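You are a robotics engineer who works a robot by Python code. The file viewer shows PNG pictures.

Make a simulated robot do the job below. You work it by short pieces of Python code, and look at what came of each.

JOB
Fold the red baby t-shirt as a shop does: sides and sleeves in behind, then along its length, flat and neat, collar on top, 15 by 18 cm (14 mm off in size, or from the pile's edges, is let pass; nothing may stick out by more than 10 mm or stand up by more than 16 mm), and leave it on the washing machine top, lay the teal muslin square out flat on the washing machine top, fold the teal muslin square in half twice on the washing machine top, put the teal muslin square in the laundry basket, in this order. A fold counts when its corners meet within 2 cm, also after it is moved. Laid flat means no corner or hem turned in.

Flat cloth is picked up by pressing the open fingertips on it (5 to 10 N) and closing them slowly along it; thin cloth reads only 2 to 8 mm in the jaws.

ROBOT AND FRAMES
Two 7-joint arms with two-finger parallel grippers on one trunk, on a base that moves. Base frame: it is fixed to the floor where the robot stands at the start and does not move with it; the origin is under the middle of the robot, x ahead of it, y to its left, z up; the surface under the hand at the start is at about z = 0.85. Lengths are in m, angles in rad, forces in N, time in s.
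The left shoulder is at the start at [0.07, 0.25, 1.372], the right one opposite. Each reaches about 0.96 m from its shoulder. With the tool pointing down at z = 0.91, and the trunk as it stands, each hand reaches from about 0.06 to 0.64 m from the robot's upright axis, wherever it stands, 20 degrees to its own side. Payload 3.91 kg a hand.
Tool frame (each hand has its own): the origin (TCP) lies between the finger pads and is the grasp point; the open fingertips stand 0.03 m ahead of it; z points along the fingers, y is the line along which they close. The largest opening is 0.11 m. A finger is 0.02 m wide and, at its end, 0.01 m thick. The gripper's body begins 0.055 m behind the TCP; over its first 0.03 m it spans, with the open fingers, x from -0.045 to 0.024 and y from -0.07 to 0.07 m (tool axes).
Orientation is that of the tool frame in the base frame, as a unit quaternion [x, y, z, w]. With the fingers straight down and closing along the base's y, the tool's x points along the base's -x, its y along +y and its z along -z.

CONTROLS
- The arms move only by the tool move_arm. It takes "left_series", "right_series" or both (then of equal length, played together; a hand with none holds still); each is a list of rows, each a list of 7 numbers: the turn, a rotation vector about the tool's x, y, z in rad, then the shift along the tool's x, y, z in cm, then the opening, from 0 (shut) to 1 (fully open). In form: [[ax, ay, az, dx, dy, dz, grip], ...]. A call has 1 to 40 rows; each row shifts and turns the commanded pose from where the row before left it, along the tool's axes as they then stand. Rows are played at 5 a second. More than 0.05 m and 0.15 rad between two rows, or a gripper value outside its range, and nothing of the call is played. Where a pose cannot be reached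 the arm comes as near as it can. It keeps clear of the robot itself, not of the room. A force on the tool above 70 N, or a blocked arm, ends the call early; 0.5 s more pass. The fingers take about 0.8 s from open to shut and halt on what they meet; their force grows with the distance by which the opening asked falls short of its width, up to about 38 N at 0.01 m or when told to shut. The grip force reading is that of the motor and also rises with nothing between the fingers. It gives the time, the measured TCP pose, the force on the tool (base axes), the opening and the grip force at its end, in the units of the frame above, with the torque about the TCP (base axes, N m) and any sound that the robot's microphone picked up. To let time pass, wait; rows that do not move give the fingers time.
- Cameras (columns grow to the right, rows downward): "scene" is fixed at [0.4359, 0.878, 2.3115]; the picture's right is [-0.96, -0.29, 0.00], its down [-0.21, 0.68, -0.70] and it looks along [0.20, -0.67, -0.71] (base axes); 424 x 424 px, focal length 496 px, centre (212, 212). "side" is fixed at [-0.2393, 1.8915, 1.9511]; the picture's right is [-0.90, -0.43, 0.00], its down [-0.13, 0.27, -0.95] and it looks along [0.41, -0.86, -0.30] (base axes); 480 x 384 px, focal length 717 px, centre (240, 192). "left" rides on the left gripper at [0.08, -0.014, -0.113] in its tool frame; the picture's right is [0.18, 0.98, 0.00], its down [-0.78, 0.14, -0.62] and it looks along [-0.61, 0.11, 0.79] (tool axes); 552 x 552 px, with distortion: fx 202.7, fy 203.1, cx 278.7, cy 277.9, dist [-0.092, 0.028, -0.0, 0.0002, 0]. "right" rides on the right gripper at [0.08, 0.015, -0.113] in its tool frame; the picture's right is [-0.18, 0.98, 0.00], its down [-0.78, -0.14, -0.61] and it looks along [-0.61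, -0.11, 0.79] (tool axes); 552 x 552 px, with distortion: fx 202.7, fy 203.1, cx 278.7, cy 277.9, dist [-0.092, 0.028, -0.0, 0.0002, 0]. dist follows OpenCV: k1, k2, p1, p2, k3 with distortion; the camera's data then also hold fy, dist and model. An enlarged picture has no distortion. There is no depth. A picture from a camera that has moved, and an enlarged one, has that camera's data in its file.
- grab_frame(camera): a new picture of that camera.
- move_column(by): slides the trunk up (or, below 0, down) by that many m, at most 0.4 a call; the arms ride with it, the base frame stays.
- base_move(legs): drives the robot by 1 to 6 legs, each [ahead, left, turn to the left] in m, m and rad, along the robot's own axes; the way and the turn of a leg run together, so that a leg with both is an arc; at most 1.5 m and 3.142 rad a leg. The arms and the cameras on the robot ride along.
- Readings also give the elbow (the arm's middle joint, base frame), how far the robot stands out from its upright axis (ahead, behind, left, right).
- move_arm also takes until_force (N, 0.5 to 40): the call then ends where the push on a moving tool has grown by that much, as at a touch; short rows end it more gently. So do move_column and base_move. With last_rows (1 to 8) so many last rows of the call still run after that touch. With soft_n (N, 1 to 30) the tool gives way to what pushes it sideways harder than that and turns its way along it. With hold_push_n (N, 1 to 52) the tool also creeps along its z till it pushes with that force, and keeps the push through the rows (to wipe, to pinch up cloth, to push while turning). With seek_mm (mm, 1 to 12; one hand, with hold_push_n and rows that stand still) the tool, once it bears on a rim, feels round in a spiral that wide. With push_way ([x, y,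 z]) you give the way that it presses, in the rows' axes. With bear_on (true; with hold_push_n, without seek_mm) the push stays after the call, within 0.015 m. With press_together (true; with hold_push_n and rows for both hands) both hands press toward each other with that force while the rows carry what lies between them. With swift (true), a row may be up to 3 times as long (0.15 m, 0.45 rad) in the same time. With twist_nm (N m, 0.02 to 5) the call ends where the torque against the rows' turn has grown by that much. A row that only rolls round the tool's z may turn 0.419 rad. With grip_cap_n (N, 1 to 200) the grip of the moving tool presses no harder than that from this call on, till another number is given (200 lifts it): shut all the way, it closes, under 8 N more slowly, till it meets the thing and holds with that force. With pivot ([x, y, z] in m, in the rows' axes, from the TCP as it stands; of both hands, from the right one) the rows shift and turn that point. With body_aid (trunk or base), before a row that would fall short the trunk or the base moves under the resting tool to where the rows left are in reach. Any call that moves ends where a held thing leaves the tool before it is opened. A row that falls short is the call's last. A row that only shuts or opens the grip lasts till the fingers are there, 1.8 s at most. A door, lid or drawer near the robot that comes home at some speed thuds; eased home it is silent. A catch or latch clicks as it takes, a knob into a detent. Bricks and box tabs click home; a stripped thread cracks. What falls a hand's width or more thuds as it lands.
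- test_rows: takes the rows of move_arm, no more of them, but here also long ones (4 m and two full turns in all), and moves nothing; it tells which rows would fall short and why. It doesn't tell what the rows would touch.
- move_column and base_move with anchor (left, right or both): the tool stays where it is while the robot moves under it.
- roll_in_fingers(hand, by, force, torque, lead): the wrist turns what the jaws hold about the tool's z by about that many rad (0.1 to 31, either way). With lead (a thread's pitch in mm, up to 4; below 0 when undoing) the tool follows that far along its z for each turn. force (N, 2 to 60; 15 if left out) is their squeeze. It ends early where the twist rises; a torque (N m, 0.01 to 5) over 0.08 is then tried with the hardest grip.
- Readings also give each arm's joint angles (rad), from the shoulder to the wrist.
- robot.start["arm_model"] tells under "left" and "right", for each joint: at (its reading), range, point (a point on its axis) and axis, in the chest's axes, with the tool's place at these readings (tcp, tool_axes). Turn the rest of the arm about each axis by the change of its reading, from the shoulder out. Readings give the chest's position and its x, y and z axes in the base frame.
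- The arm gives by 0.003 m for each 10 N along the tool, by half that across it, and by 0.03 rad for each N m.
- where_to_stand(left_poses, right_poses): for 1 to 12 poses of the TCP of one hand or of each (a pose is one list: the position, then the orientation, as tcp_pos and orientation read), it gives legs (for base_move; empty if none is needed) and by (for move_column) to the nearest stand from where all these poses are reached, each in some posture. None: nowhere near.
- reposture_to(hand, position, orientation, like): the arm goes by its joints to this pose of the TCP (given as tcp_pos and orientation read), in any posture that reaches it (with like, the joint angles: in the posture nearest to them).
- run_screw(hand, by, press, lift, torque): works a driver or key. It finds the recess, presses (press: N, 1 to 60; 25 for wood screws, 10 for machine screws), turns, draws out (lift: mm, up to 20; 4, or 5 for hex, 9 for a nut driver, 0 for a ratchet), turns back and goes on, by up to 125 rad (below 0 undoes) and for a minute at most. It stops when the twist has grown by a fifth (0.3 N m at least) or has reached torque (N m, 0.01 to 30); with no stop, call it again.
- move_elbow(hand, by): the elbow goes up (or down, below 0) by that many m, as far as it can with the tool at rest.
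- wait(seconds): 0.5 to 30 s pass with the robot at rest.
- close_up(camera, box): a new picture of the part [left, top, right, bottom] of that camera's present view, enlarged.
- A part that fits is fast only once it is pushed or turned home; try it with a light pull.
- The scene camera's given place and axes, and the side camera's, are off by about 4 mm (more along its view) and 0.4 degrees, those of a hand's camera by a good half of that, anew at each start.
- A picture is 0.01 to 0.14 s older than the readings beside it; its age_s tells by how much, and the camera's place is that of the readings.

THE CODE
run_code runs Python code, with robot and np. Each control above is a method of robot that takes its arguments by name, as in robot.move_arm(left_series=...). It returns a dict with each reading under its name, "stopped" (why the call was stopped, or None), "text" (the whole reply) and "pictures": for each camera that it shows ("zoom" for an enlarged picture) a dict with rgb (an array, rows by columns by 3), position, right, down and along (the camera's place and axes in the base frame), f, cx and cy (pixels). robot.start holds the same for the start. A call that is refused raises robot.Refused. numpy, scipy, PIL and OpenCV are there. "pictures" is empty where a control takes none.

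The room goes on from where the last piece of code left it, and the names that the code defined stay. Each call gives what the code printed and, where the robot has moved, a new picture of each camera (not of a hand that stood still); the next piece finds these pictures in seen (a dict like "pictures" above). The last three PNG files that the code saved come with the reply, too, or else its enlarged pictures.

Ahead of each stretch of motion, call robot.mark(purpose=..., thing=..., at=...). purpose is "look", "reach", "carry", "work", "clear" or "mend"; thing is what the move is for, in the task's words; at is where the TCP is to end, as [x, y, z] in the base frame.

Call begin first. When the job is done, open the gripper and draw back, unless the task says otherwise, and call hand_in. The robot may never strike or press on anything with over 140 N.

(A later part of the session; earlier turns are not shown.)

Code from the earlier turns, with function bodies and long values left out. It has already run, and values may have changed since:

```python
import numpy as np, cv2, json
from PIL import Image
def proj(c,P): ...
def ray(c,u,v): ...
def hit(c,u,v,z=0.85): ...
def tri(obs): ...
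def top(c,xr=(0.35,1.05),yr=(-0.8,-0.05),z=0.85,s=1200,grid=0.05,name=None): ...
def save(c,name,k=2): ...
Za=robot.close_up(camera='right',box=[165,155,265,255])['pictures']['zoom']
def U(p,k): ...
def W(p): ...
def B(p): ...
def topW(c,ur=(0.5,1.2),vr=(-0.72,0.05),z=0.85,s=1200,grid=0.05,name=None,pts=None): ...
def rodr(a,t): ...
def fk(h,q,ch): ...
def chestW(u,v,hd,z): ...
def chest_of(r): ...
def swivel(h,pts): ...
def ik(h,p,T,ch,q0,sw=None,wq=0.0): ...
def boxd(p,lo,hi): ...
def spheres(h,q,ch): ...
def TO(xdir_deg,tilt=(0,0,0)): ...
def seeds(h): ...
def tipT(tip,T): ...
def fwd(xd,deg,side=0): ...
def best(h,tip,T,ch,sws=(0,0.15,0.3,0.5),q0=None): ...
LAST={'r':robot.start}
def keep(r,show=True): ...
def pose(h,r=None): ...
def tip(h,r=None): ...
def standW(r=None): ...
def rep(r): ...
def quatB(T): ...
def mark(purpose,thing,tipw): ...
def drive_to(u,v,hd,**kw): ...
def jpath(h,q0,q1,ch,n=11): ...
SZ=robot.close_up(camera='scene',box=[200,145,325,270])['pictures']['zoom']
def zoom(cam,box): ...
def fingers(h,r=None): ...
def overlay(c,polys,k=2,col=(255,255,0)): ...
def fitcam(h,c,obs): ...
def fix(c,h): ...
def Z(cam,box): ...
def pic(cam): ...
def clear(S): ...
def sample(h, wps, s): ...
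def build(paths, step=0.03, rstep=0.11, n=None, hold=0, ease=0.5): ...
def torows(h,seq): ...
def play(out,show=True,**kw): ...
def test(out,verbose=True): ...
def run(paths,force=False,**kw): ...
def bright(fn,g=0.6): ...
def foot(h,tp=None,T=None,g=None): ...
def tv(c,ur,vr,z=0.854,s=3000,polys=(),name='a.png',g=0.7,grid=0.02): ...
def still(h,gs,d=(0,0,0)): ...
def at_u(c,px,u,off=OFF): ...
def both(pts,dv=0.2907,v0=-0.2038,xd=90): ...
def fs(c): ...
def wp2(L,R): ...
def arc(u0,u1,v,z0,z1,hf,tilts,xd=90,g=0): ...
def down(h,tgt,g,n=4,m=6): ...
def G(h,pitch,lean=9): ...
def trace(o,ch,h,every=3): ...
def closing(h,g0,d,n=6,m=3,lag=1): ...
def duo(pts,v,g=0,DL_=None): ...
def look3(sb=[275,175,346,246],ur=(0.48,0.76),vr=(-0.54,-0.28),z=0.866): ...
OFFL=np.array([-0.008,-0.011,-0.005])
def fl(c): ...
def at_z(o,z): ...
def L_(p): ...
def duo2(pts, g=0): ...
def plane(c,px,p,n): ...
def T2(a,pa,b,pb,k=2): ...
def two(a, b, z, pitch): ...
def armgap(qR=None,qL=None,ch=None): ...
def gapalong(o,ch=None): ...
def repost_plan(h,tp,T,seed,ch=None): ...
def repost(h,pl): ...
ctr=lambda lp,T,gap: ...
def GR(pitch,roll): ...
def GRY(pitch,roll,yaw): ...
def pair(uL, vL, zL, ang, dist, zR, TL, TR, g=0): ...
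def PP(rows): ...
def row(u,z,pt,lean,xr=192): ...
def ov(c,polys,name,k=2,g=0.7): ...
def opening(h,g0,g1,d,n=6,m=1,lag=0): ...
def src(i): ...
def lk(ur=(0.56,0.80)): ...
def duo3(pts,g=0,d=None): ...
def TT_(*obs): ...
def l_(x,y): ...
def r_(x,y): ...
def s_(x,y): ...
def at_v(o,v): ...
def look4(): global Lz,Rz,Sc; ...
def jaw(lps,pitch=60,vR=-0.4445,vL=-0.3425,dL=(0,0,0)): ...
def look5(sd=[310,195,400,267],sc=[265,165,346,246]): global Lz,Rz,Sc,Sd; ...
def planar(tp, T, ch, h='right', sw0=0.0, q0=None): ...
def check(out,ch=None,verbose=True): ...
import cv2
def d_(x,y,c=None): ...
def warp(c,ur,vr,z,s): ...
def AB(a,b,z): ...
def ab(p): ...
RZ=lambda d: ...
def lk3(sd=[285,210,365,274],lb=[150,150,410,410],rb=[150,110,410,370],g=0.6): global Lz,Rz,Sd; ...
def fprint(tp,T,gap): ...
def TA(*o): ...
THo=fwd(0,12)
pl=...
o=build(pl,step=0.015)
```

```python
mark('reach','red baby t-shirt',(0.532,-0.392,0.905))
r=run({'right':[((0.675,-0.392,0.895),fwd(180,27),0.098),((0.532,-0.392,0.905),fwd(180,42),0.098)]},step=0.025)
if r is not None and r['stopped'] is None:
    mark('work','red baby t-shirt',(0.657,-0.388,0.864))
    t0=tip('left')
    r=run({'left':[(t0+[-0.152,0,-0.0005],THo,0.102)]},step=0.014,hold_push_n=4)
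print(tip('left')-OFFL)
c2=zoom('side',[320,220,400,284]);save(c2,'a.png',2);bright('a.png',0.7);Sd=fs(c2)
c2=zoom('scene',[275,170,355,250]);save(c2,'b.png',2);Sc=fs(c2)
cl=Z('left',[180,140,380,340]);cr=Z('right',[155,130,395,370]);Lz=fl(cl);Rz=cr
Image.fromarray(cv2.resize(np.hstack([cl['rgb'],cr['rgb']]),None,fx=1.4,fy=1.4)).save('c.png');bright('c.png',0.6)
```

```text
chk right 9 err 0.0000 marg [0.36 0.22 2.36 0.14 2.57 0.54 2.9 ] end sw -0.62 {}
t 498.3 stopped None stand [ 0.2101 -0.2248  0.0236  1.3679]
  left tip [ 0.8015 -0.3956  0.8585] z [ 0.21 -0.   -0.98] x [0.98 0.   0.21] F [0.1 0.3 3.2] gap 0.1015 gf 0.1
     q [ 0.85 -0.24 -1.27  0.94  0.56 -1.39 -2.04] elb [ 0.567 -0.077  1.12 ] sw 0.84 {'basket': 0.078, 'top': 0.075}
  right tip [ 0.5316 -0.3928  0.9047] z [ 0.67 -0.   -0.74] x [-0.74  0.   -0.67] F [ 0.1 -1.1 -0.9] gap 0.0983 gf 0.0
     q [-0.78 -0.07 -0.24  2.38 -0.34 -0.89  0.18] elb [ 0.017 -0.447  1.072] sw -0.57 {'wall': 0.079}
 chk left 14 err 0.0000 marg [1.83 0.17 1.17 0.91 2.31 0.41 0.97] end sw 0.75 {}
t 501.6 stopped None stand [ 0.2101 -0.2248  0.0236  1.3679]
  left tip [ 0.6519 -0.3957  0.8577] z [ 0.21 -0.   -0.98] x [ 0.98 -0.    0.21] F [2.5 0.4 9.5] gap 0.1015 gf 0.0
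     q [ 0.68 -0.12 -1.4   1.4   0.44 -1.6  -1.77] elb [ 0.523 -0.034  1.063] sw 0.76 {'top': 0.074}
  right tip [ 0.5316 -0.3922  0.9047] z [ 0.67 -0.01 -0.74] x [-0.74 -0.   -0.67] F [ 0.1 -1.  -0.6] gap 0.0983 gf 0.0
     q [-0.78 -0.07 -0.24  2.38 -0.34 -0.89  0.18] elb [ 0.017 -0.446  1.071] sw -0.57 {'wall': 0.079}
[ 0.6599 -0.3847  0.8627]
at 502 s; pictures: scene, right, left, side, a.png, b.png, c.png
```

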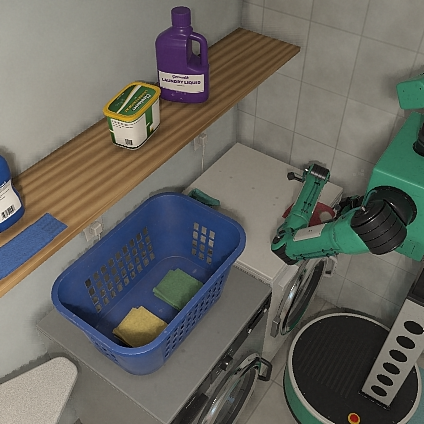

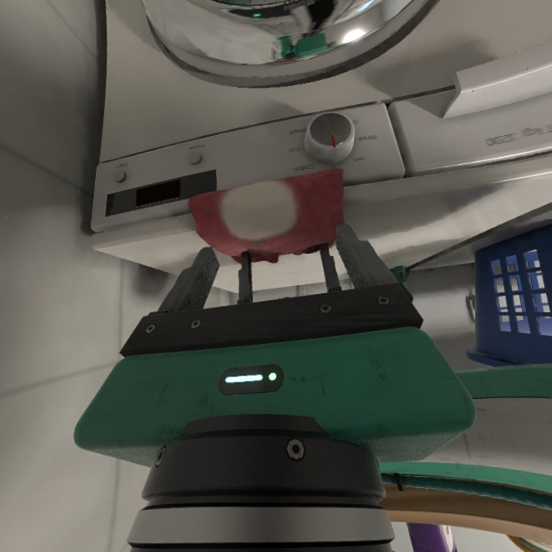

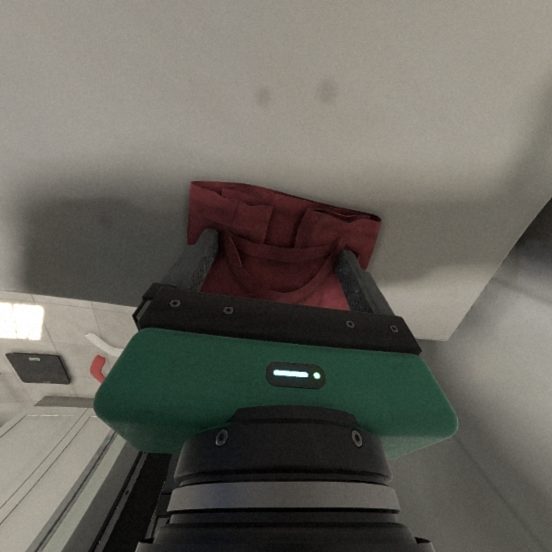

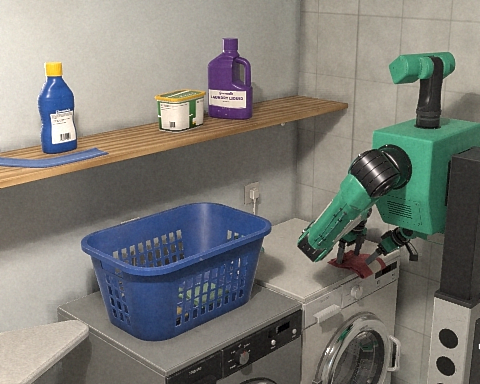

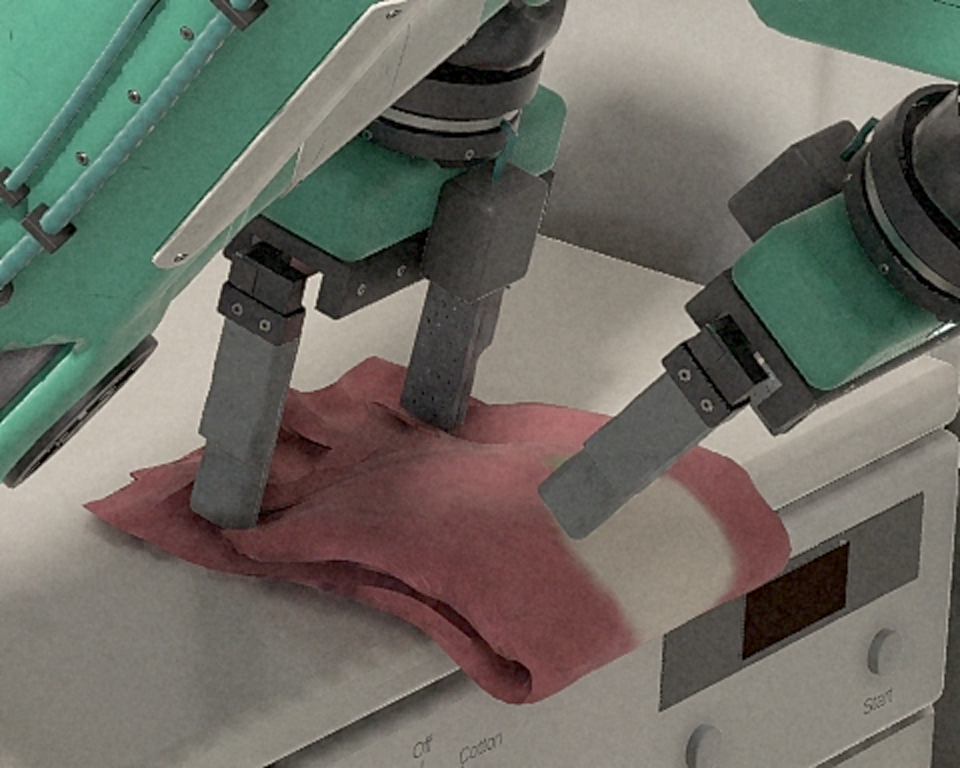

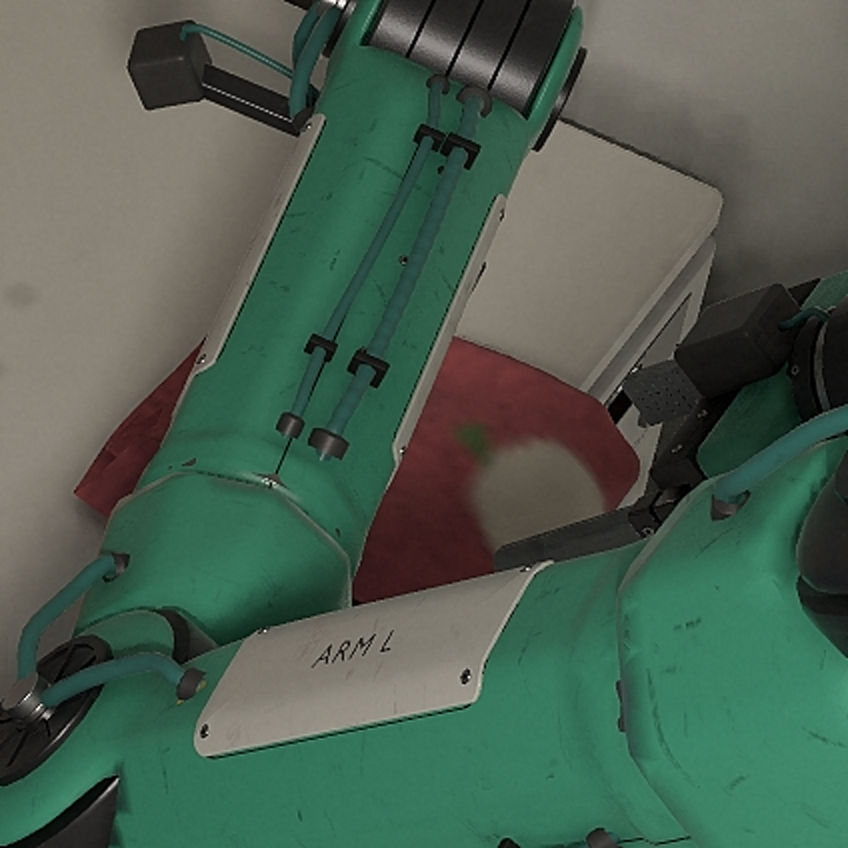

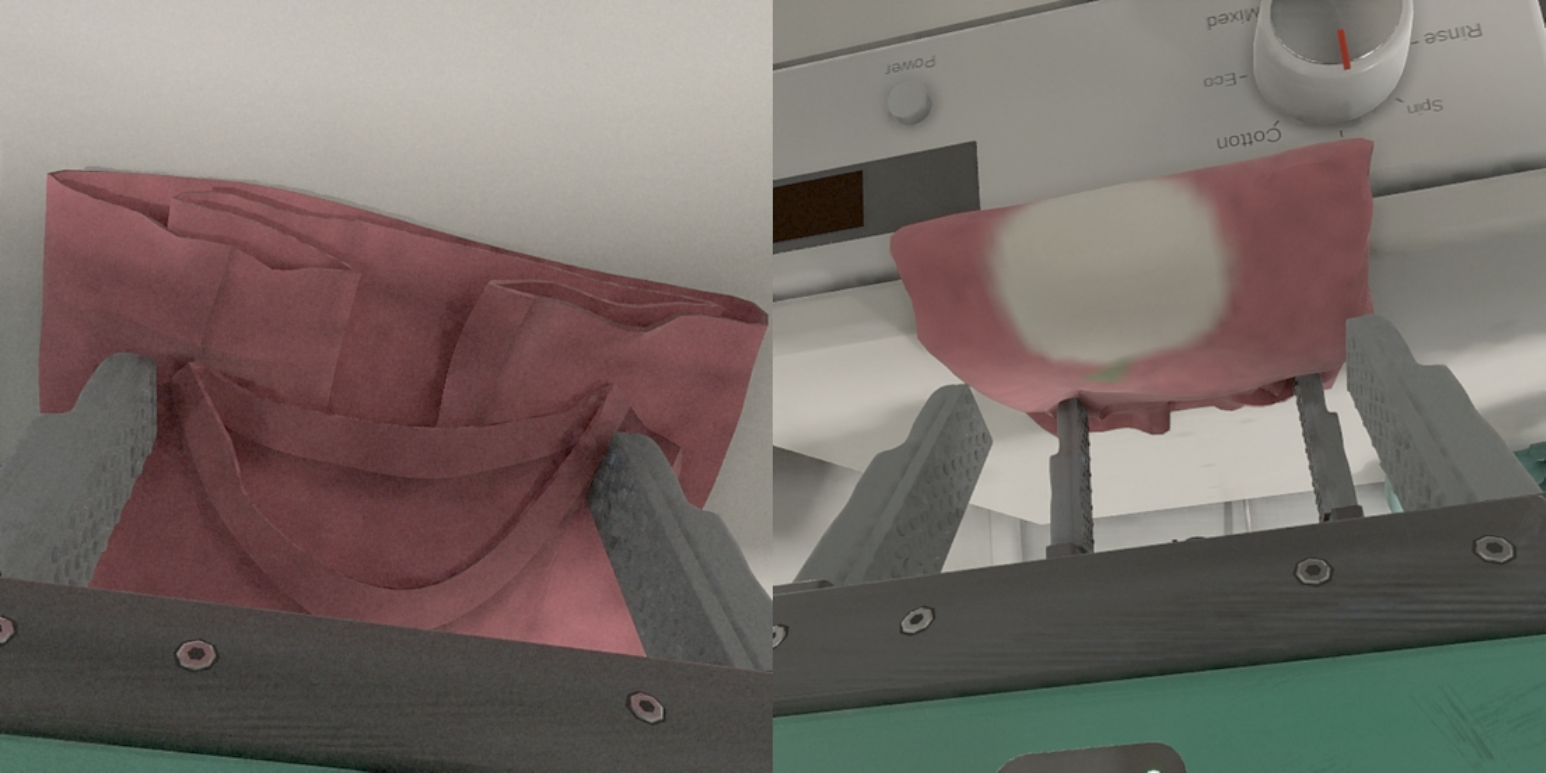

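```python
print('L fold',TT_(r_(1370,143),d_(526,700)))
print('R fold',TT_(r_(891,243),d_(790,550)))
print('power',TT_(r_(908,102),d_(700,746)))
print('disp corner',TT_(r_(977,142),d_(660,711)))
def at_u(o,u):
    d=W(ray(*o));p=W(o[0]['position']);return (p+d*(u-p[0])/d[0]).round(4)
print('knob base',at_u(r_(1253,60),0.566),at_u(r_(1330,123),0.566),at_u(r_(1412,30),0.566))
print('knob top rim',at_u(r_(1335,70),0.54))
print('edge',at_u(r_(1500,220),0.572))
ov(Sd,[[(0.568,-0.25,0.80),(0.568,-0.25,0.85),(0.576,-0.25,0.856),(0.576,-0.6,0.856),(0.568,-0.6,0.85),(0.568,-0.6,0.80)]],'a.png')
```

```text
L fold (array([ 0.5334, -0.3263,  0.841 ]), array([3.4, 3.4]))
R fold (array([ 0.5285, -0.4642,  0.8485]), array([1.8, 1.8]))
power (array([ 0.5683, -0.4797,  0.7621]), array([2.3, 2.3]))
disp corner (array([ 0.5677, -0.4533,  0.7846]), array([3.4, 3.4]))
knob base [ 0.566  -0.3501  0.7814] [ 0.566  -0.3285  0.8114] [ 0.566  -0.2968  0.783 ]
knob top rim [ 0.54   -0.3307  0.8149]
edge [ 0.572  -0.2805  0.8534]
at 502 s; pictures: a.png
```

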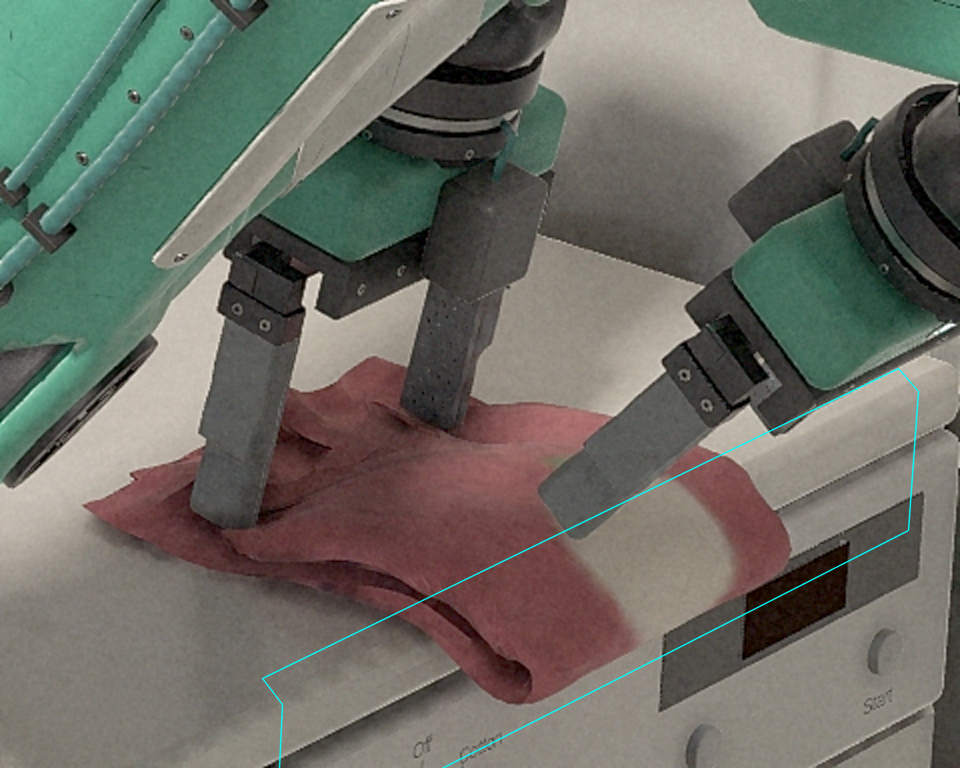

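```python
mark('work','red baby t-shirt',(0.66,-0.42,0.864))
t0=tip('left');TR=fwd(180,42)
r=run({'left':[(t0+[-0.003,-0.036,0.0004],THo,0.102)],'right':[((0.535,-0.431,0.882),TR,0.098)]},step=0.01)
if r is not None and r['stopped'] is None:
    mark('work','red baby t-shirt',(0.539,-0.431,0.836))
    r=run({'right':[((0.533,-0.431,0.856),TR,0.098),((0.538,-0.431,0.836),TR,0.098)]},step=0.007,hold=2)
def lk4(sd=[325,225,405,289],lb=[180,140,380,340],rb=[155,130,395,370]):
    lk3(sd,lb,rb)
lk4()
```

```text
chk left 6 err 0.0000 marg [1.83 0.18 1.16 1.13 2.42 0.42 1.22] end sw 0.74 {}
 chk right 6 err 0.0000 marg [0.38 0.35 2.34 0.15 2.54 1.12 2.8 ] end sw -0.22 {'wall': 0.062}
t 503.3 stopped None stand [ 0.2101 -0.2248  0.0236  1.3678]
  left tip [ 0.6472 -0.4304  0.8577] z [ 0.21 -0.   -0.98] x [ 0.98 -0.01  0.21] F [ 0.1  2.9 10.6] gap 0.1015 gf 0.0
     q [ 0.68 -0.21 -1.41  1.3   0.44 -1.58 -1.77] elb [ 0.522 -0.068  1.07 ] sw 0.74 {'top': 0.075}
  right tip [ 0.5352 -0.4309  0.8815] z [ 0.67  0.   -0.74] x [-0.74 -0.   -0.67] F [-0.1 -1.5 -0.6] gap 0.0983 gf 0.0
     q [-0.76  0.04 -0.14  2.33 -0.2  -0.85  0.2 ] elb [ 0.022 -0.488  1.066] sw -0.23 {'wall': 0.061}
 chk right 10 err 0.0000 marg [0.39 0.43 2.43 0.2  2.65 1.16 2.78] end sw -0.22 {'wall': 0.061}
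t 505.5 stopped None stand [ 0.2101 -0.2248  0.0236  1.3678]
  left tip [ 0.6472 -0.4304  0.8577] z [ 0.21 -0.   -0.98] x [ 0.98 -0.01  0.21] F [ 0.1  2.9 10.1] gap 0.1015 gf 0.1
     q [ 0.68 -0.21 -1.41  1.3   0.44 -1.58 -1.77] elb [ 0.522 -0.068  1.07 ] sw 0.74 {'top': 0.075}
  right tip [ 0.5381 -0.4313  0.8364] z [ 0.67  0.   -0.74] x [-0.74 -0.   -0.67] F [ 0.1 -1.3 -0.2] gap 0.0983 gf 0.1
     q [-0.74  0.03 -0.13  2.2  -0.21 -0.74  0.22] elb [ 0.028 -0.487  1.06 ] sw -0.22 {'wall': 0.063}
at 506 s; pictures: scene, right, left, side, a.png, c.png
```

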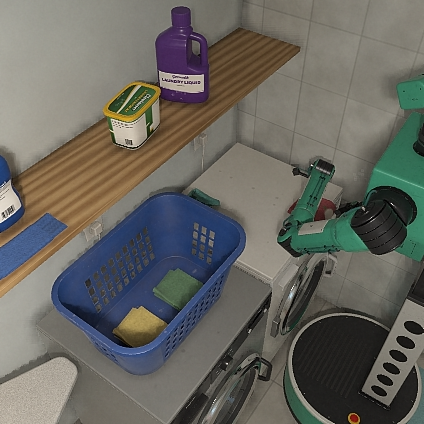

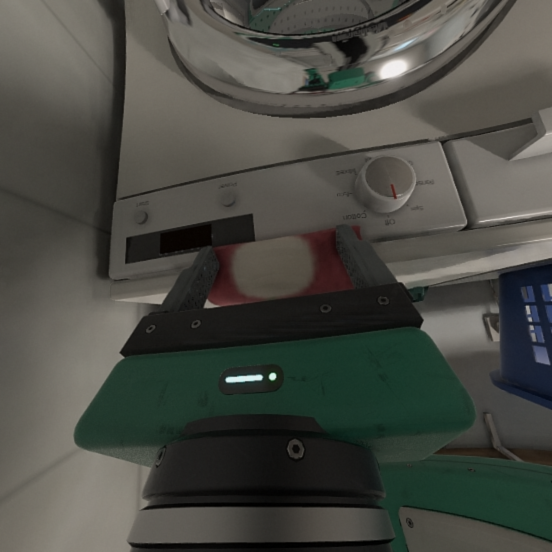

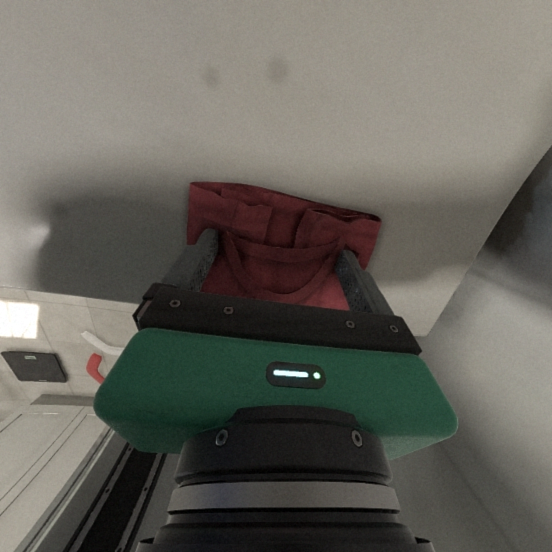

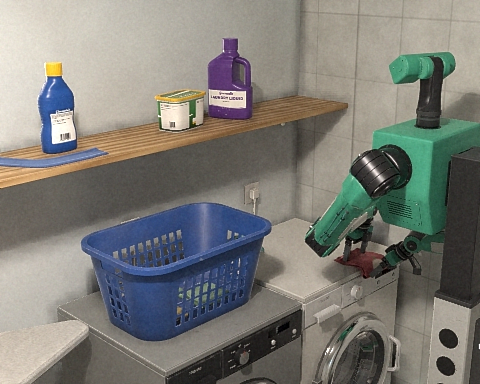

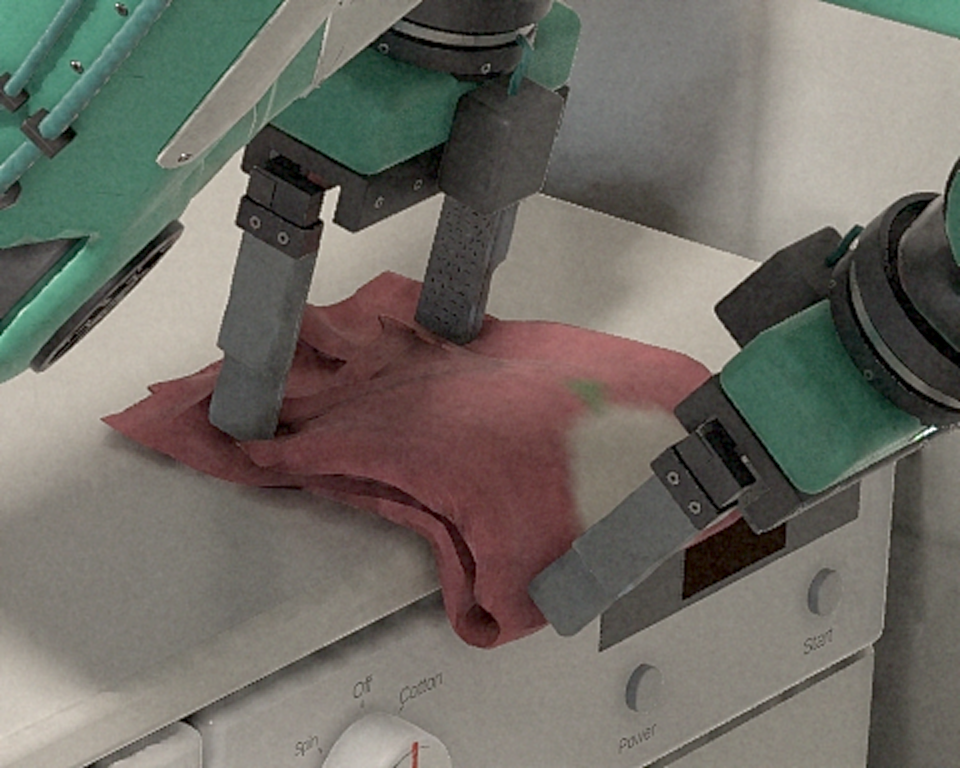

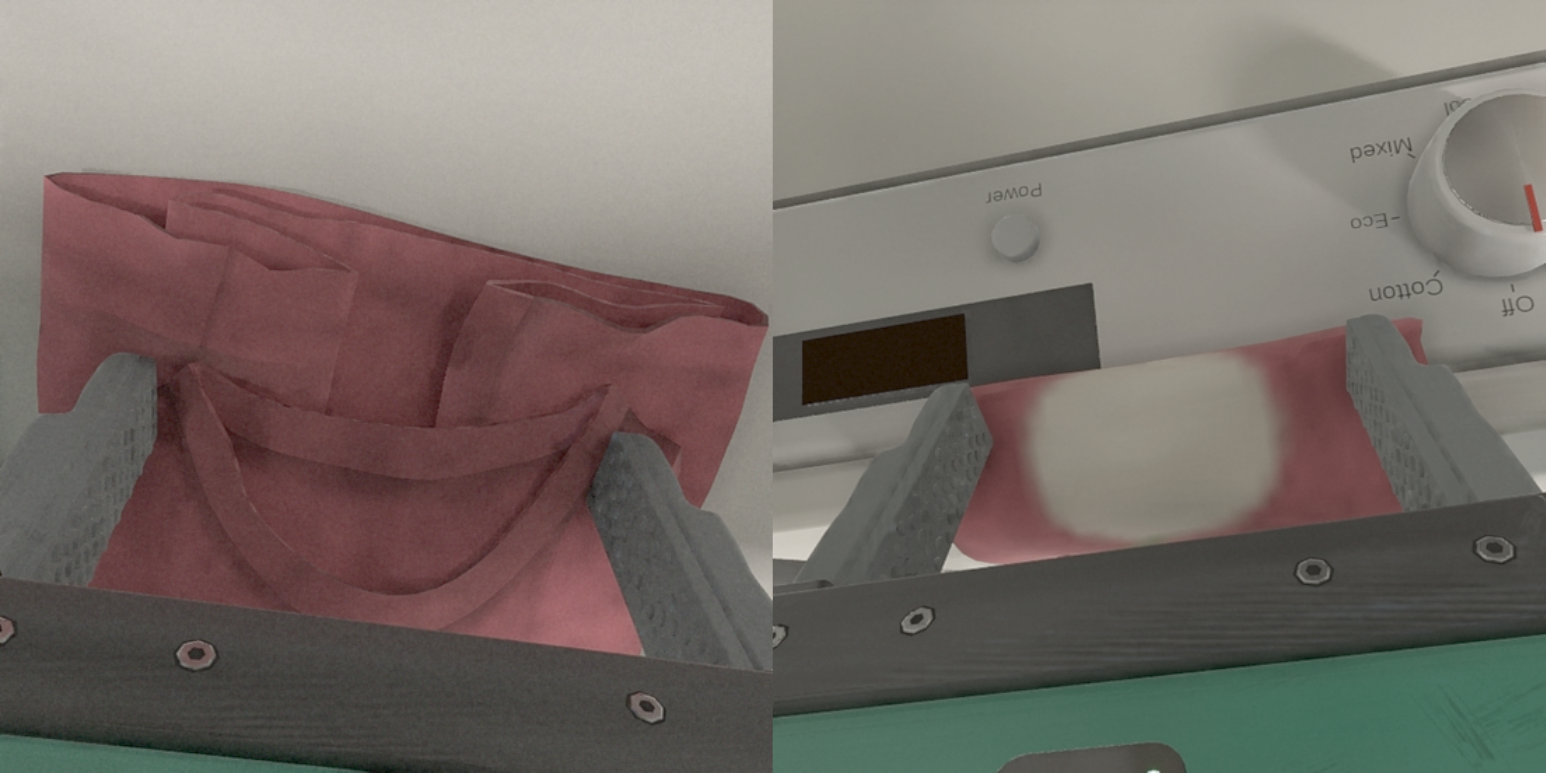

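```python
mark('work','red baby t-shirt',(0.548,-0.431,0.831))
t0=tip('left')
r=run({'left':[(t0+[-0.004,0,0.0003],THo,0.102),(t0+[-0.018,0,0.0006],THo,0.102),(t0+[-0.018,0,0.0006],THo,0.102)],
       'right':[((0.522,-0.431,0.842),TR,0.098),((0.522,-0.431,0.840),TR,0.098),((0.548,-0.431,0.831),TR,0.098)]},step=0.006,hold=3)
lk4()
```

```text
chk left 15 err 0.0000 marg [1.82 0.19 1.14 1.18 2.42 0.41 1.23] end sw 0.73 {}
 chk right 15 err 0.0000 marg [0.37 0.43 2.43 0.29 2.64 1.26 2.78] end sw -0.19 {'wall': 0.063, 'top': 0.069}
t 508.6 stopped None stand [ 0.2101 -0.2248  0.0236  1.3678]
  left tip [ 0.6306 -0.4314  0.8579] z [ 0.21 -0.   -0.98] x [0.98 0.01 0.21] F [1.9 0.6 9.1] gap 0.1015 gf 0.1
     q [ 0.66 -0.2  -1.42  1.34  0.41 -1.6  -1.72] elb [ 0.514 -0.066  1.064] sw 0.73 {'top': 0.074}
  right tip [ 0.5474 -0.4309  0.8307] z [ 0.67  0.01 -0.74] x [-0.74 -0.   -0.67] F [-0.7 -1.2 -0.4] gap 0.0983 gf 0.1
     q [-0.71  0.03 -0.13  2.18 -0.2  -0.74  0.21] elb [ 0.037 -0.486  1.053] sw -0.20 {'wall': 0.063, 'top': 0.072}
at 509 s; pictures: scene, right, left, side, a.png, c.png
```

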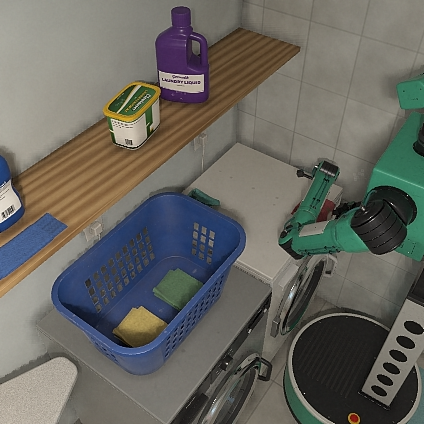

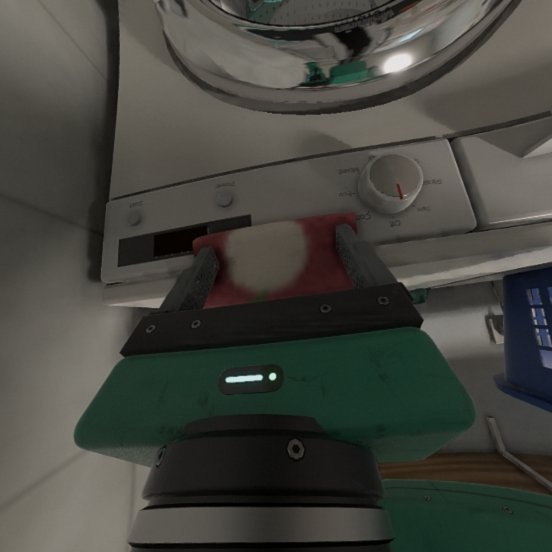

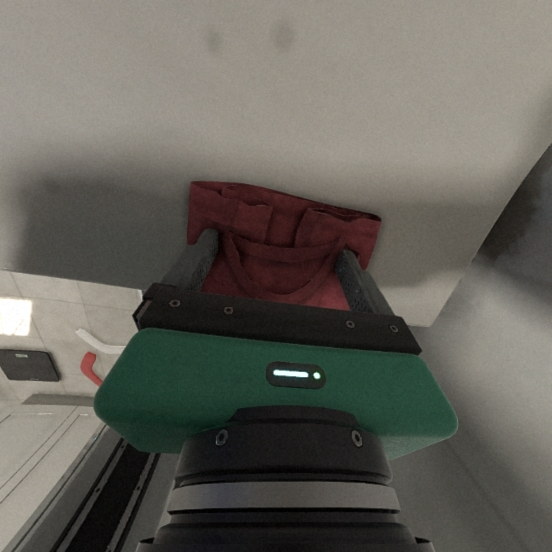

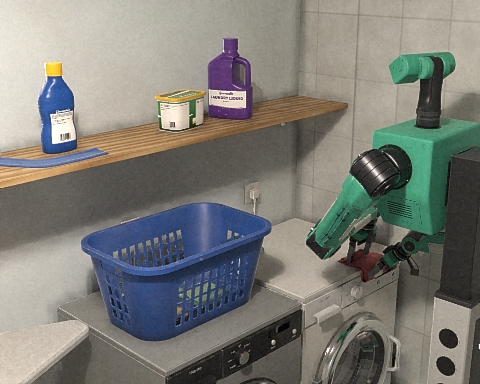

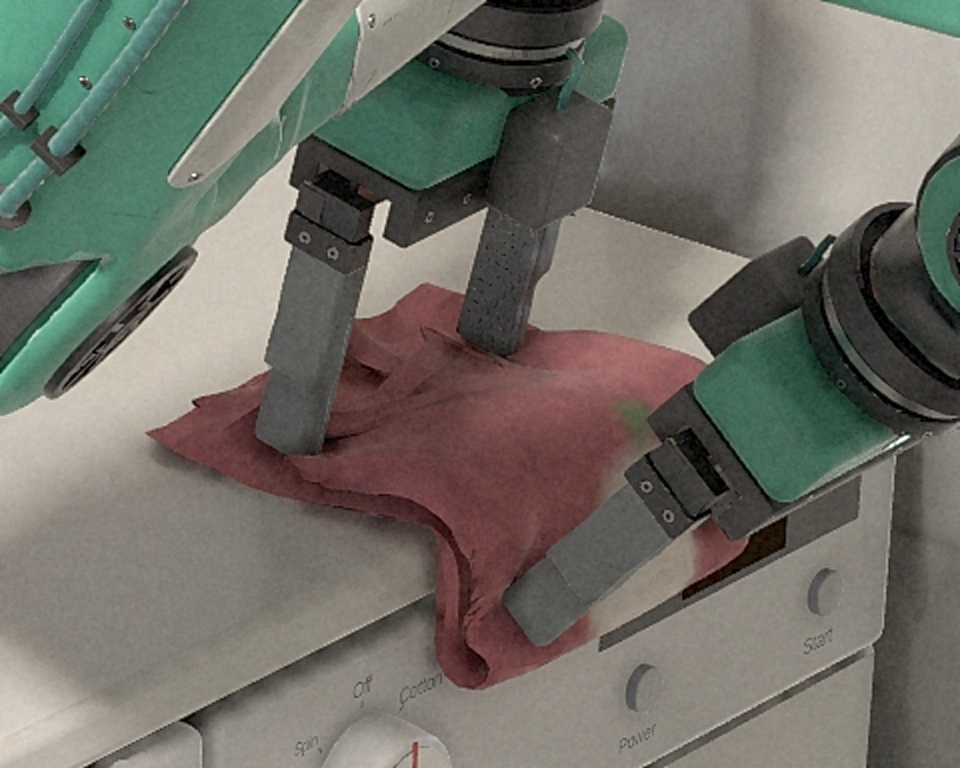

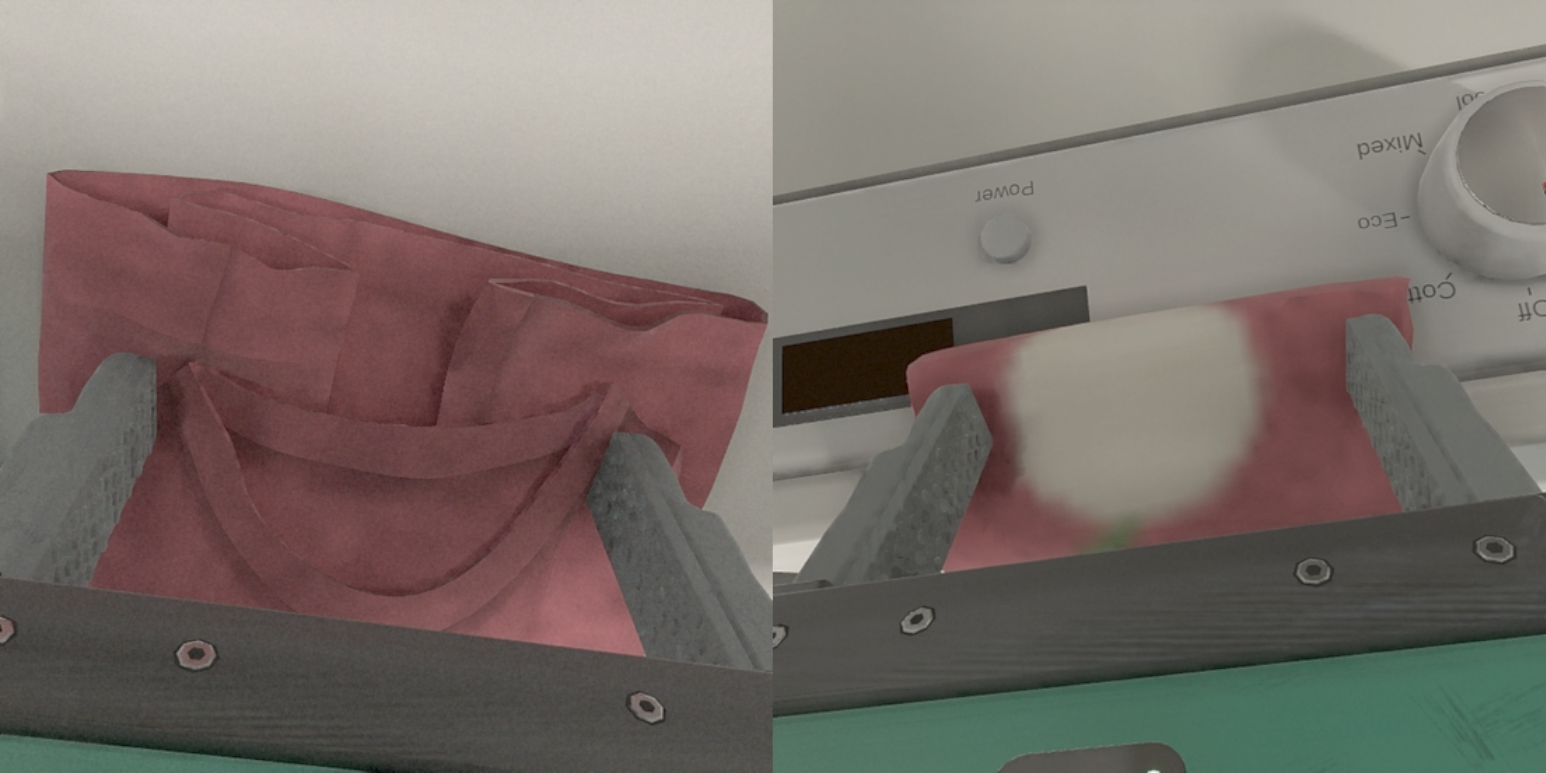

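```python
r=run({'right':[((0.5515,-0.431,0.831),TR,0.098)]},step=0.002,hold=3)
print(tip('right'))
c2=zoom('side',[345,250,393,288]);save(c2,'a.png',2);bright('a.png',0.7);Sd=fs(c2)
ov(Sd,[[(0.568,-0.33,0.80),(0.568,-0.33,0.847),(0.5703,-0.33,0.8527),(0.576,-0.33,0.855),(0.60,-0.33,0.855)]]+fprint(tip('right'),TR,0.098),'b.png')
```

```text
chk right 6 err 0.0000 marg [0.45 0.43 2.44 0.34 2.66 1.25 2.79] end sw -0.18 {'wall': 0.063, 'top': 0.066}
t 510.1 stopped None stand [ 0.2101 -0.2248  0.0236  1.3678]
  left tip [ 0.6306 -0.4314  0.8579] z [ 0.21 -0.   -0.98] x [0.98 0.01 0.21] F [1.8 0.6 9. ] gap 0.1015 gf 0.0
     q [ 0.66 -0.2  -1.42  1.34  0.41 -1.6  -1.72] elb [ 0.514 -0.066  1.064] sw 0.73 {'top': 0.074}
  right tip [ 0.5511 -0.4311  0.8316] z [ 0.67 -0.01 -0.74] x [-0.74 -0.   -0.67] F [-2.1 -1.2 -0.6] gap 0.0983 gf 0.2
     q [-0.7   0.02 -0.13  2.18 -0.22 -0.75  0.21] elb [ 0.04  -0.482  1.051] sw -0.21 {'wall': 0.068, 'top': 0.069}
[ 0.5511 -0.4311  0.8316]
at 510 s; pictures: scene, right, side, a.png, b.png
```

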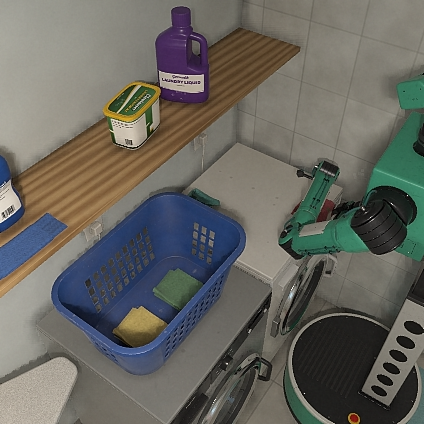

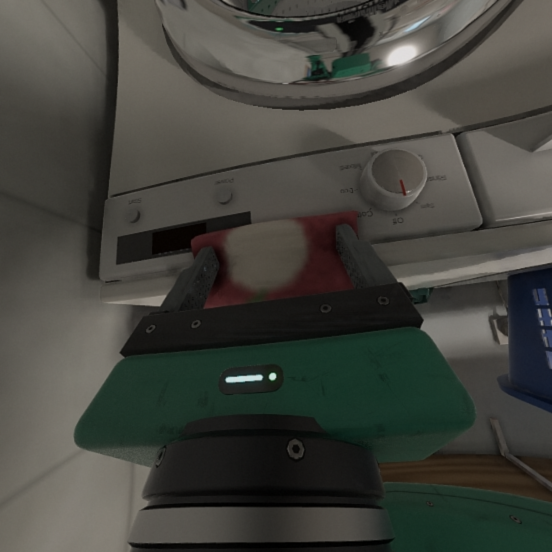

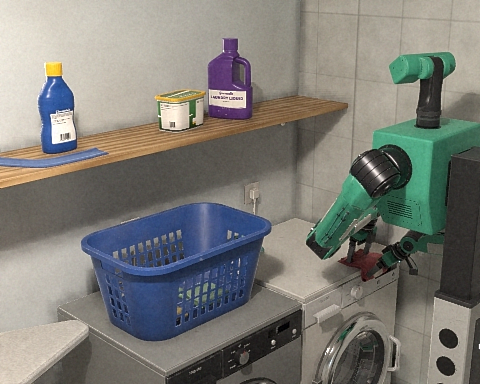

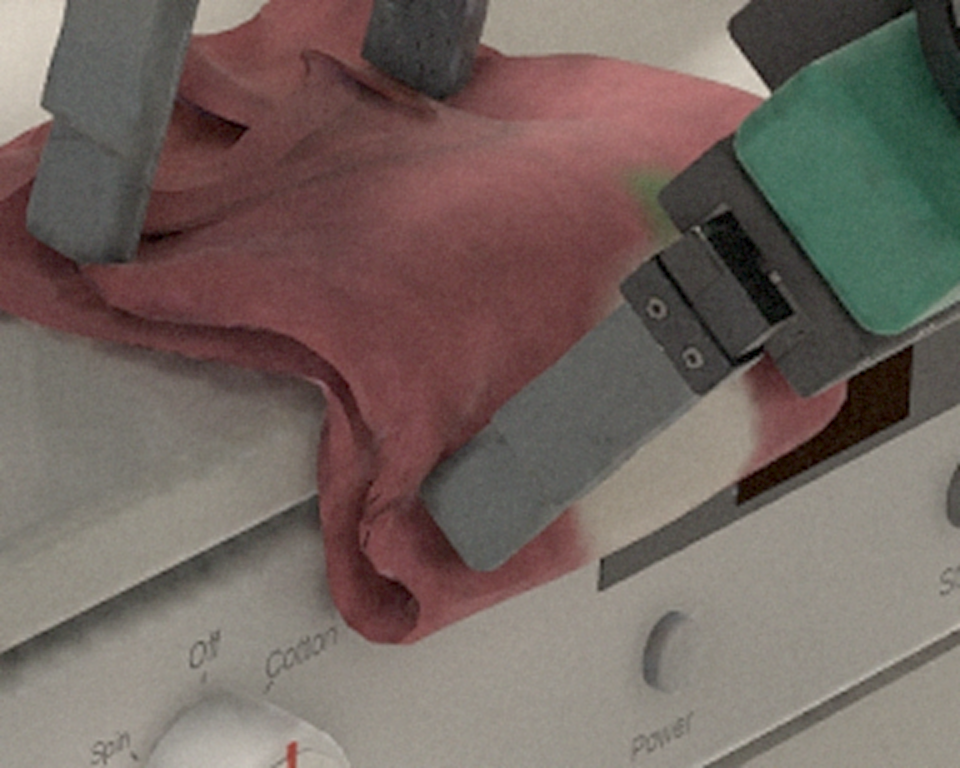

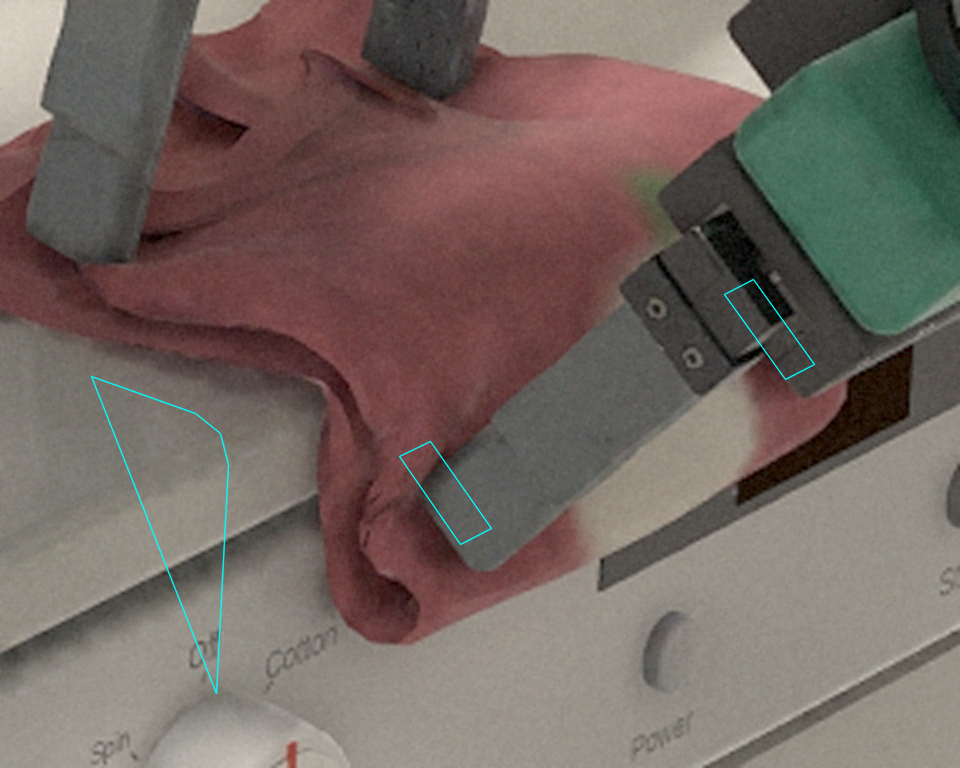

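```python
C0=np.array([0.576,0.849]);R_0=0.0175;Fo=np.array([0.0074,0.0067]);wp=[]
for ph in (0,24,48):
    P=C0+R_0*np.array([-np.cos(np.radians(ph)),np.sin(np.radians(ph))]);wp.append((P-Fo,0.0107+0.010*np.radians(ph)))
for ph in (48,69,90):
    P=C0+R_0*np.array([-np.cos(np.radians(ph)),np.sin(np.radians(ph))]);wp.append((P+Fo,0.0307+0.010*np.radians(ph)))
wp.append((wp[-1][0]+[0.02,0],wp[-1][1]+0.02))
t0=tip('left')
pl={'right':[((c[0],-0.431,c[1]),TR,0.098) for c,s in wp],'left':[(t0+[s-0.003,0,0.0002],THo,0.102) for c,s in wp]}
mark('work','red baby t-shirt',(wp[-1][0][0],-0.431,wp[-1][0][1]))
r=run(pl,step=0.005,ease=0.2,hold=2)
lk4(sd=[320,220,400,284])
```

```text
chk right 19 err 0.0000 marg [0.45 0.42 2.43 0.26 2.65 1.05 2.79] end sw -0.08 {'wall': 0.063, 'top': 0.07}
 chk left 19 err 0.0000 marg [1.82 0.16 1.15 1.13 2.39 0.41 1.16] end sw 0.77 {}
t 515.0 stopped None stand [ 0.2101 -0.2248  0.0236  1.3678]
  left tip [ 0.6914 -0.4318  0.8575] z [ 0.2  -0.   -0.98] x [ 0.98 -0.01  0.2 ] F [-1.5 -0.3  8.6] gap 0.1018 gf 0.3
     q [ 0.74 -0.24 -1.37  1.18  0.48 -1.52 -1.84] elb [ 0.535 -0.077  1.086] sw 0.77 {'top': 0.075}
  right tip [ 0.6042 -0.4311  0.8732] z [ 0.67 -0.   -0.74] x [-0.74  0.   -0.67] F [-0.9 -1.   1.1] gap 0.0983 gf 0.1
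     q [-0.56  0.02 -0.13  2.23 -0.17 -0.95  0.18] elb [ 0.089 -0.483  1.018] sw -0.10 {'wall': 0.067, 'top': 0.076}
at 515 s; pictures: scene, right, left, side, a.png, c.png
```

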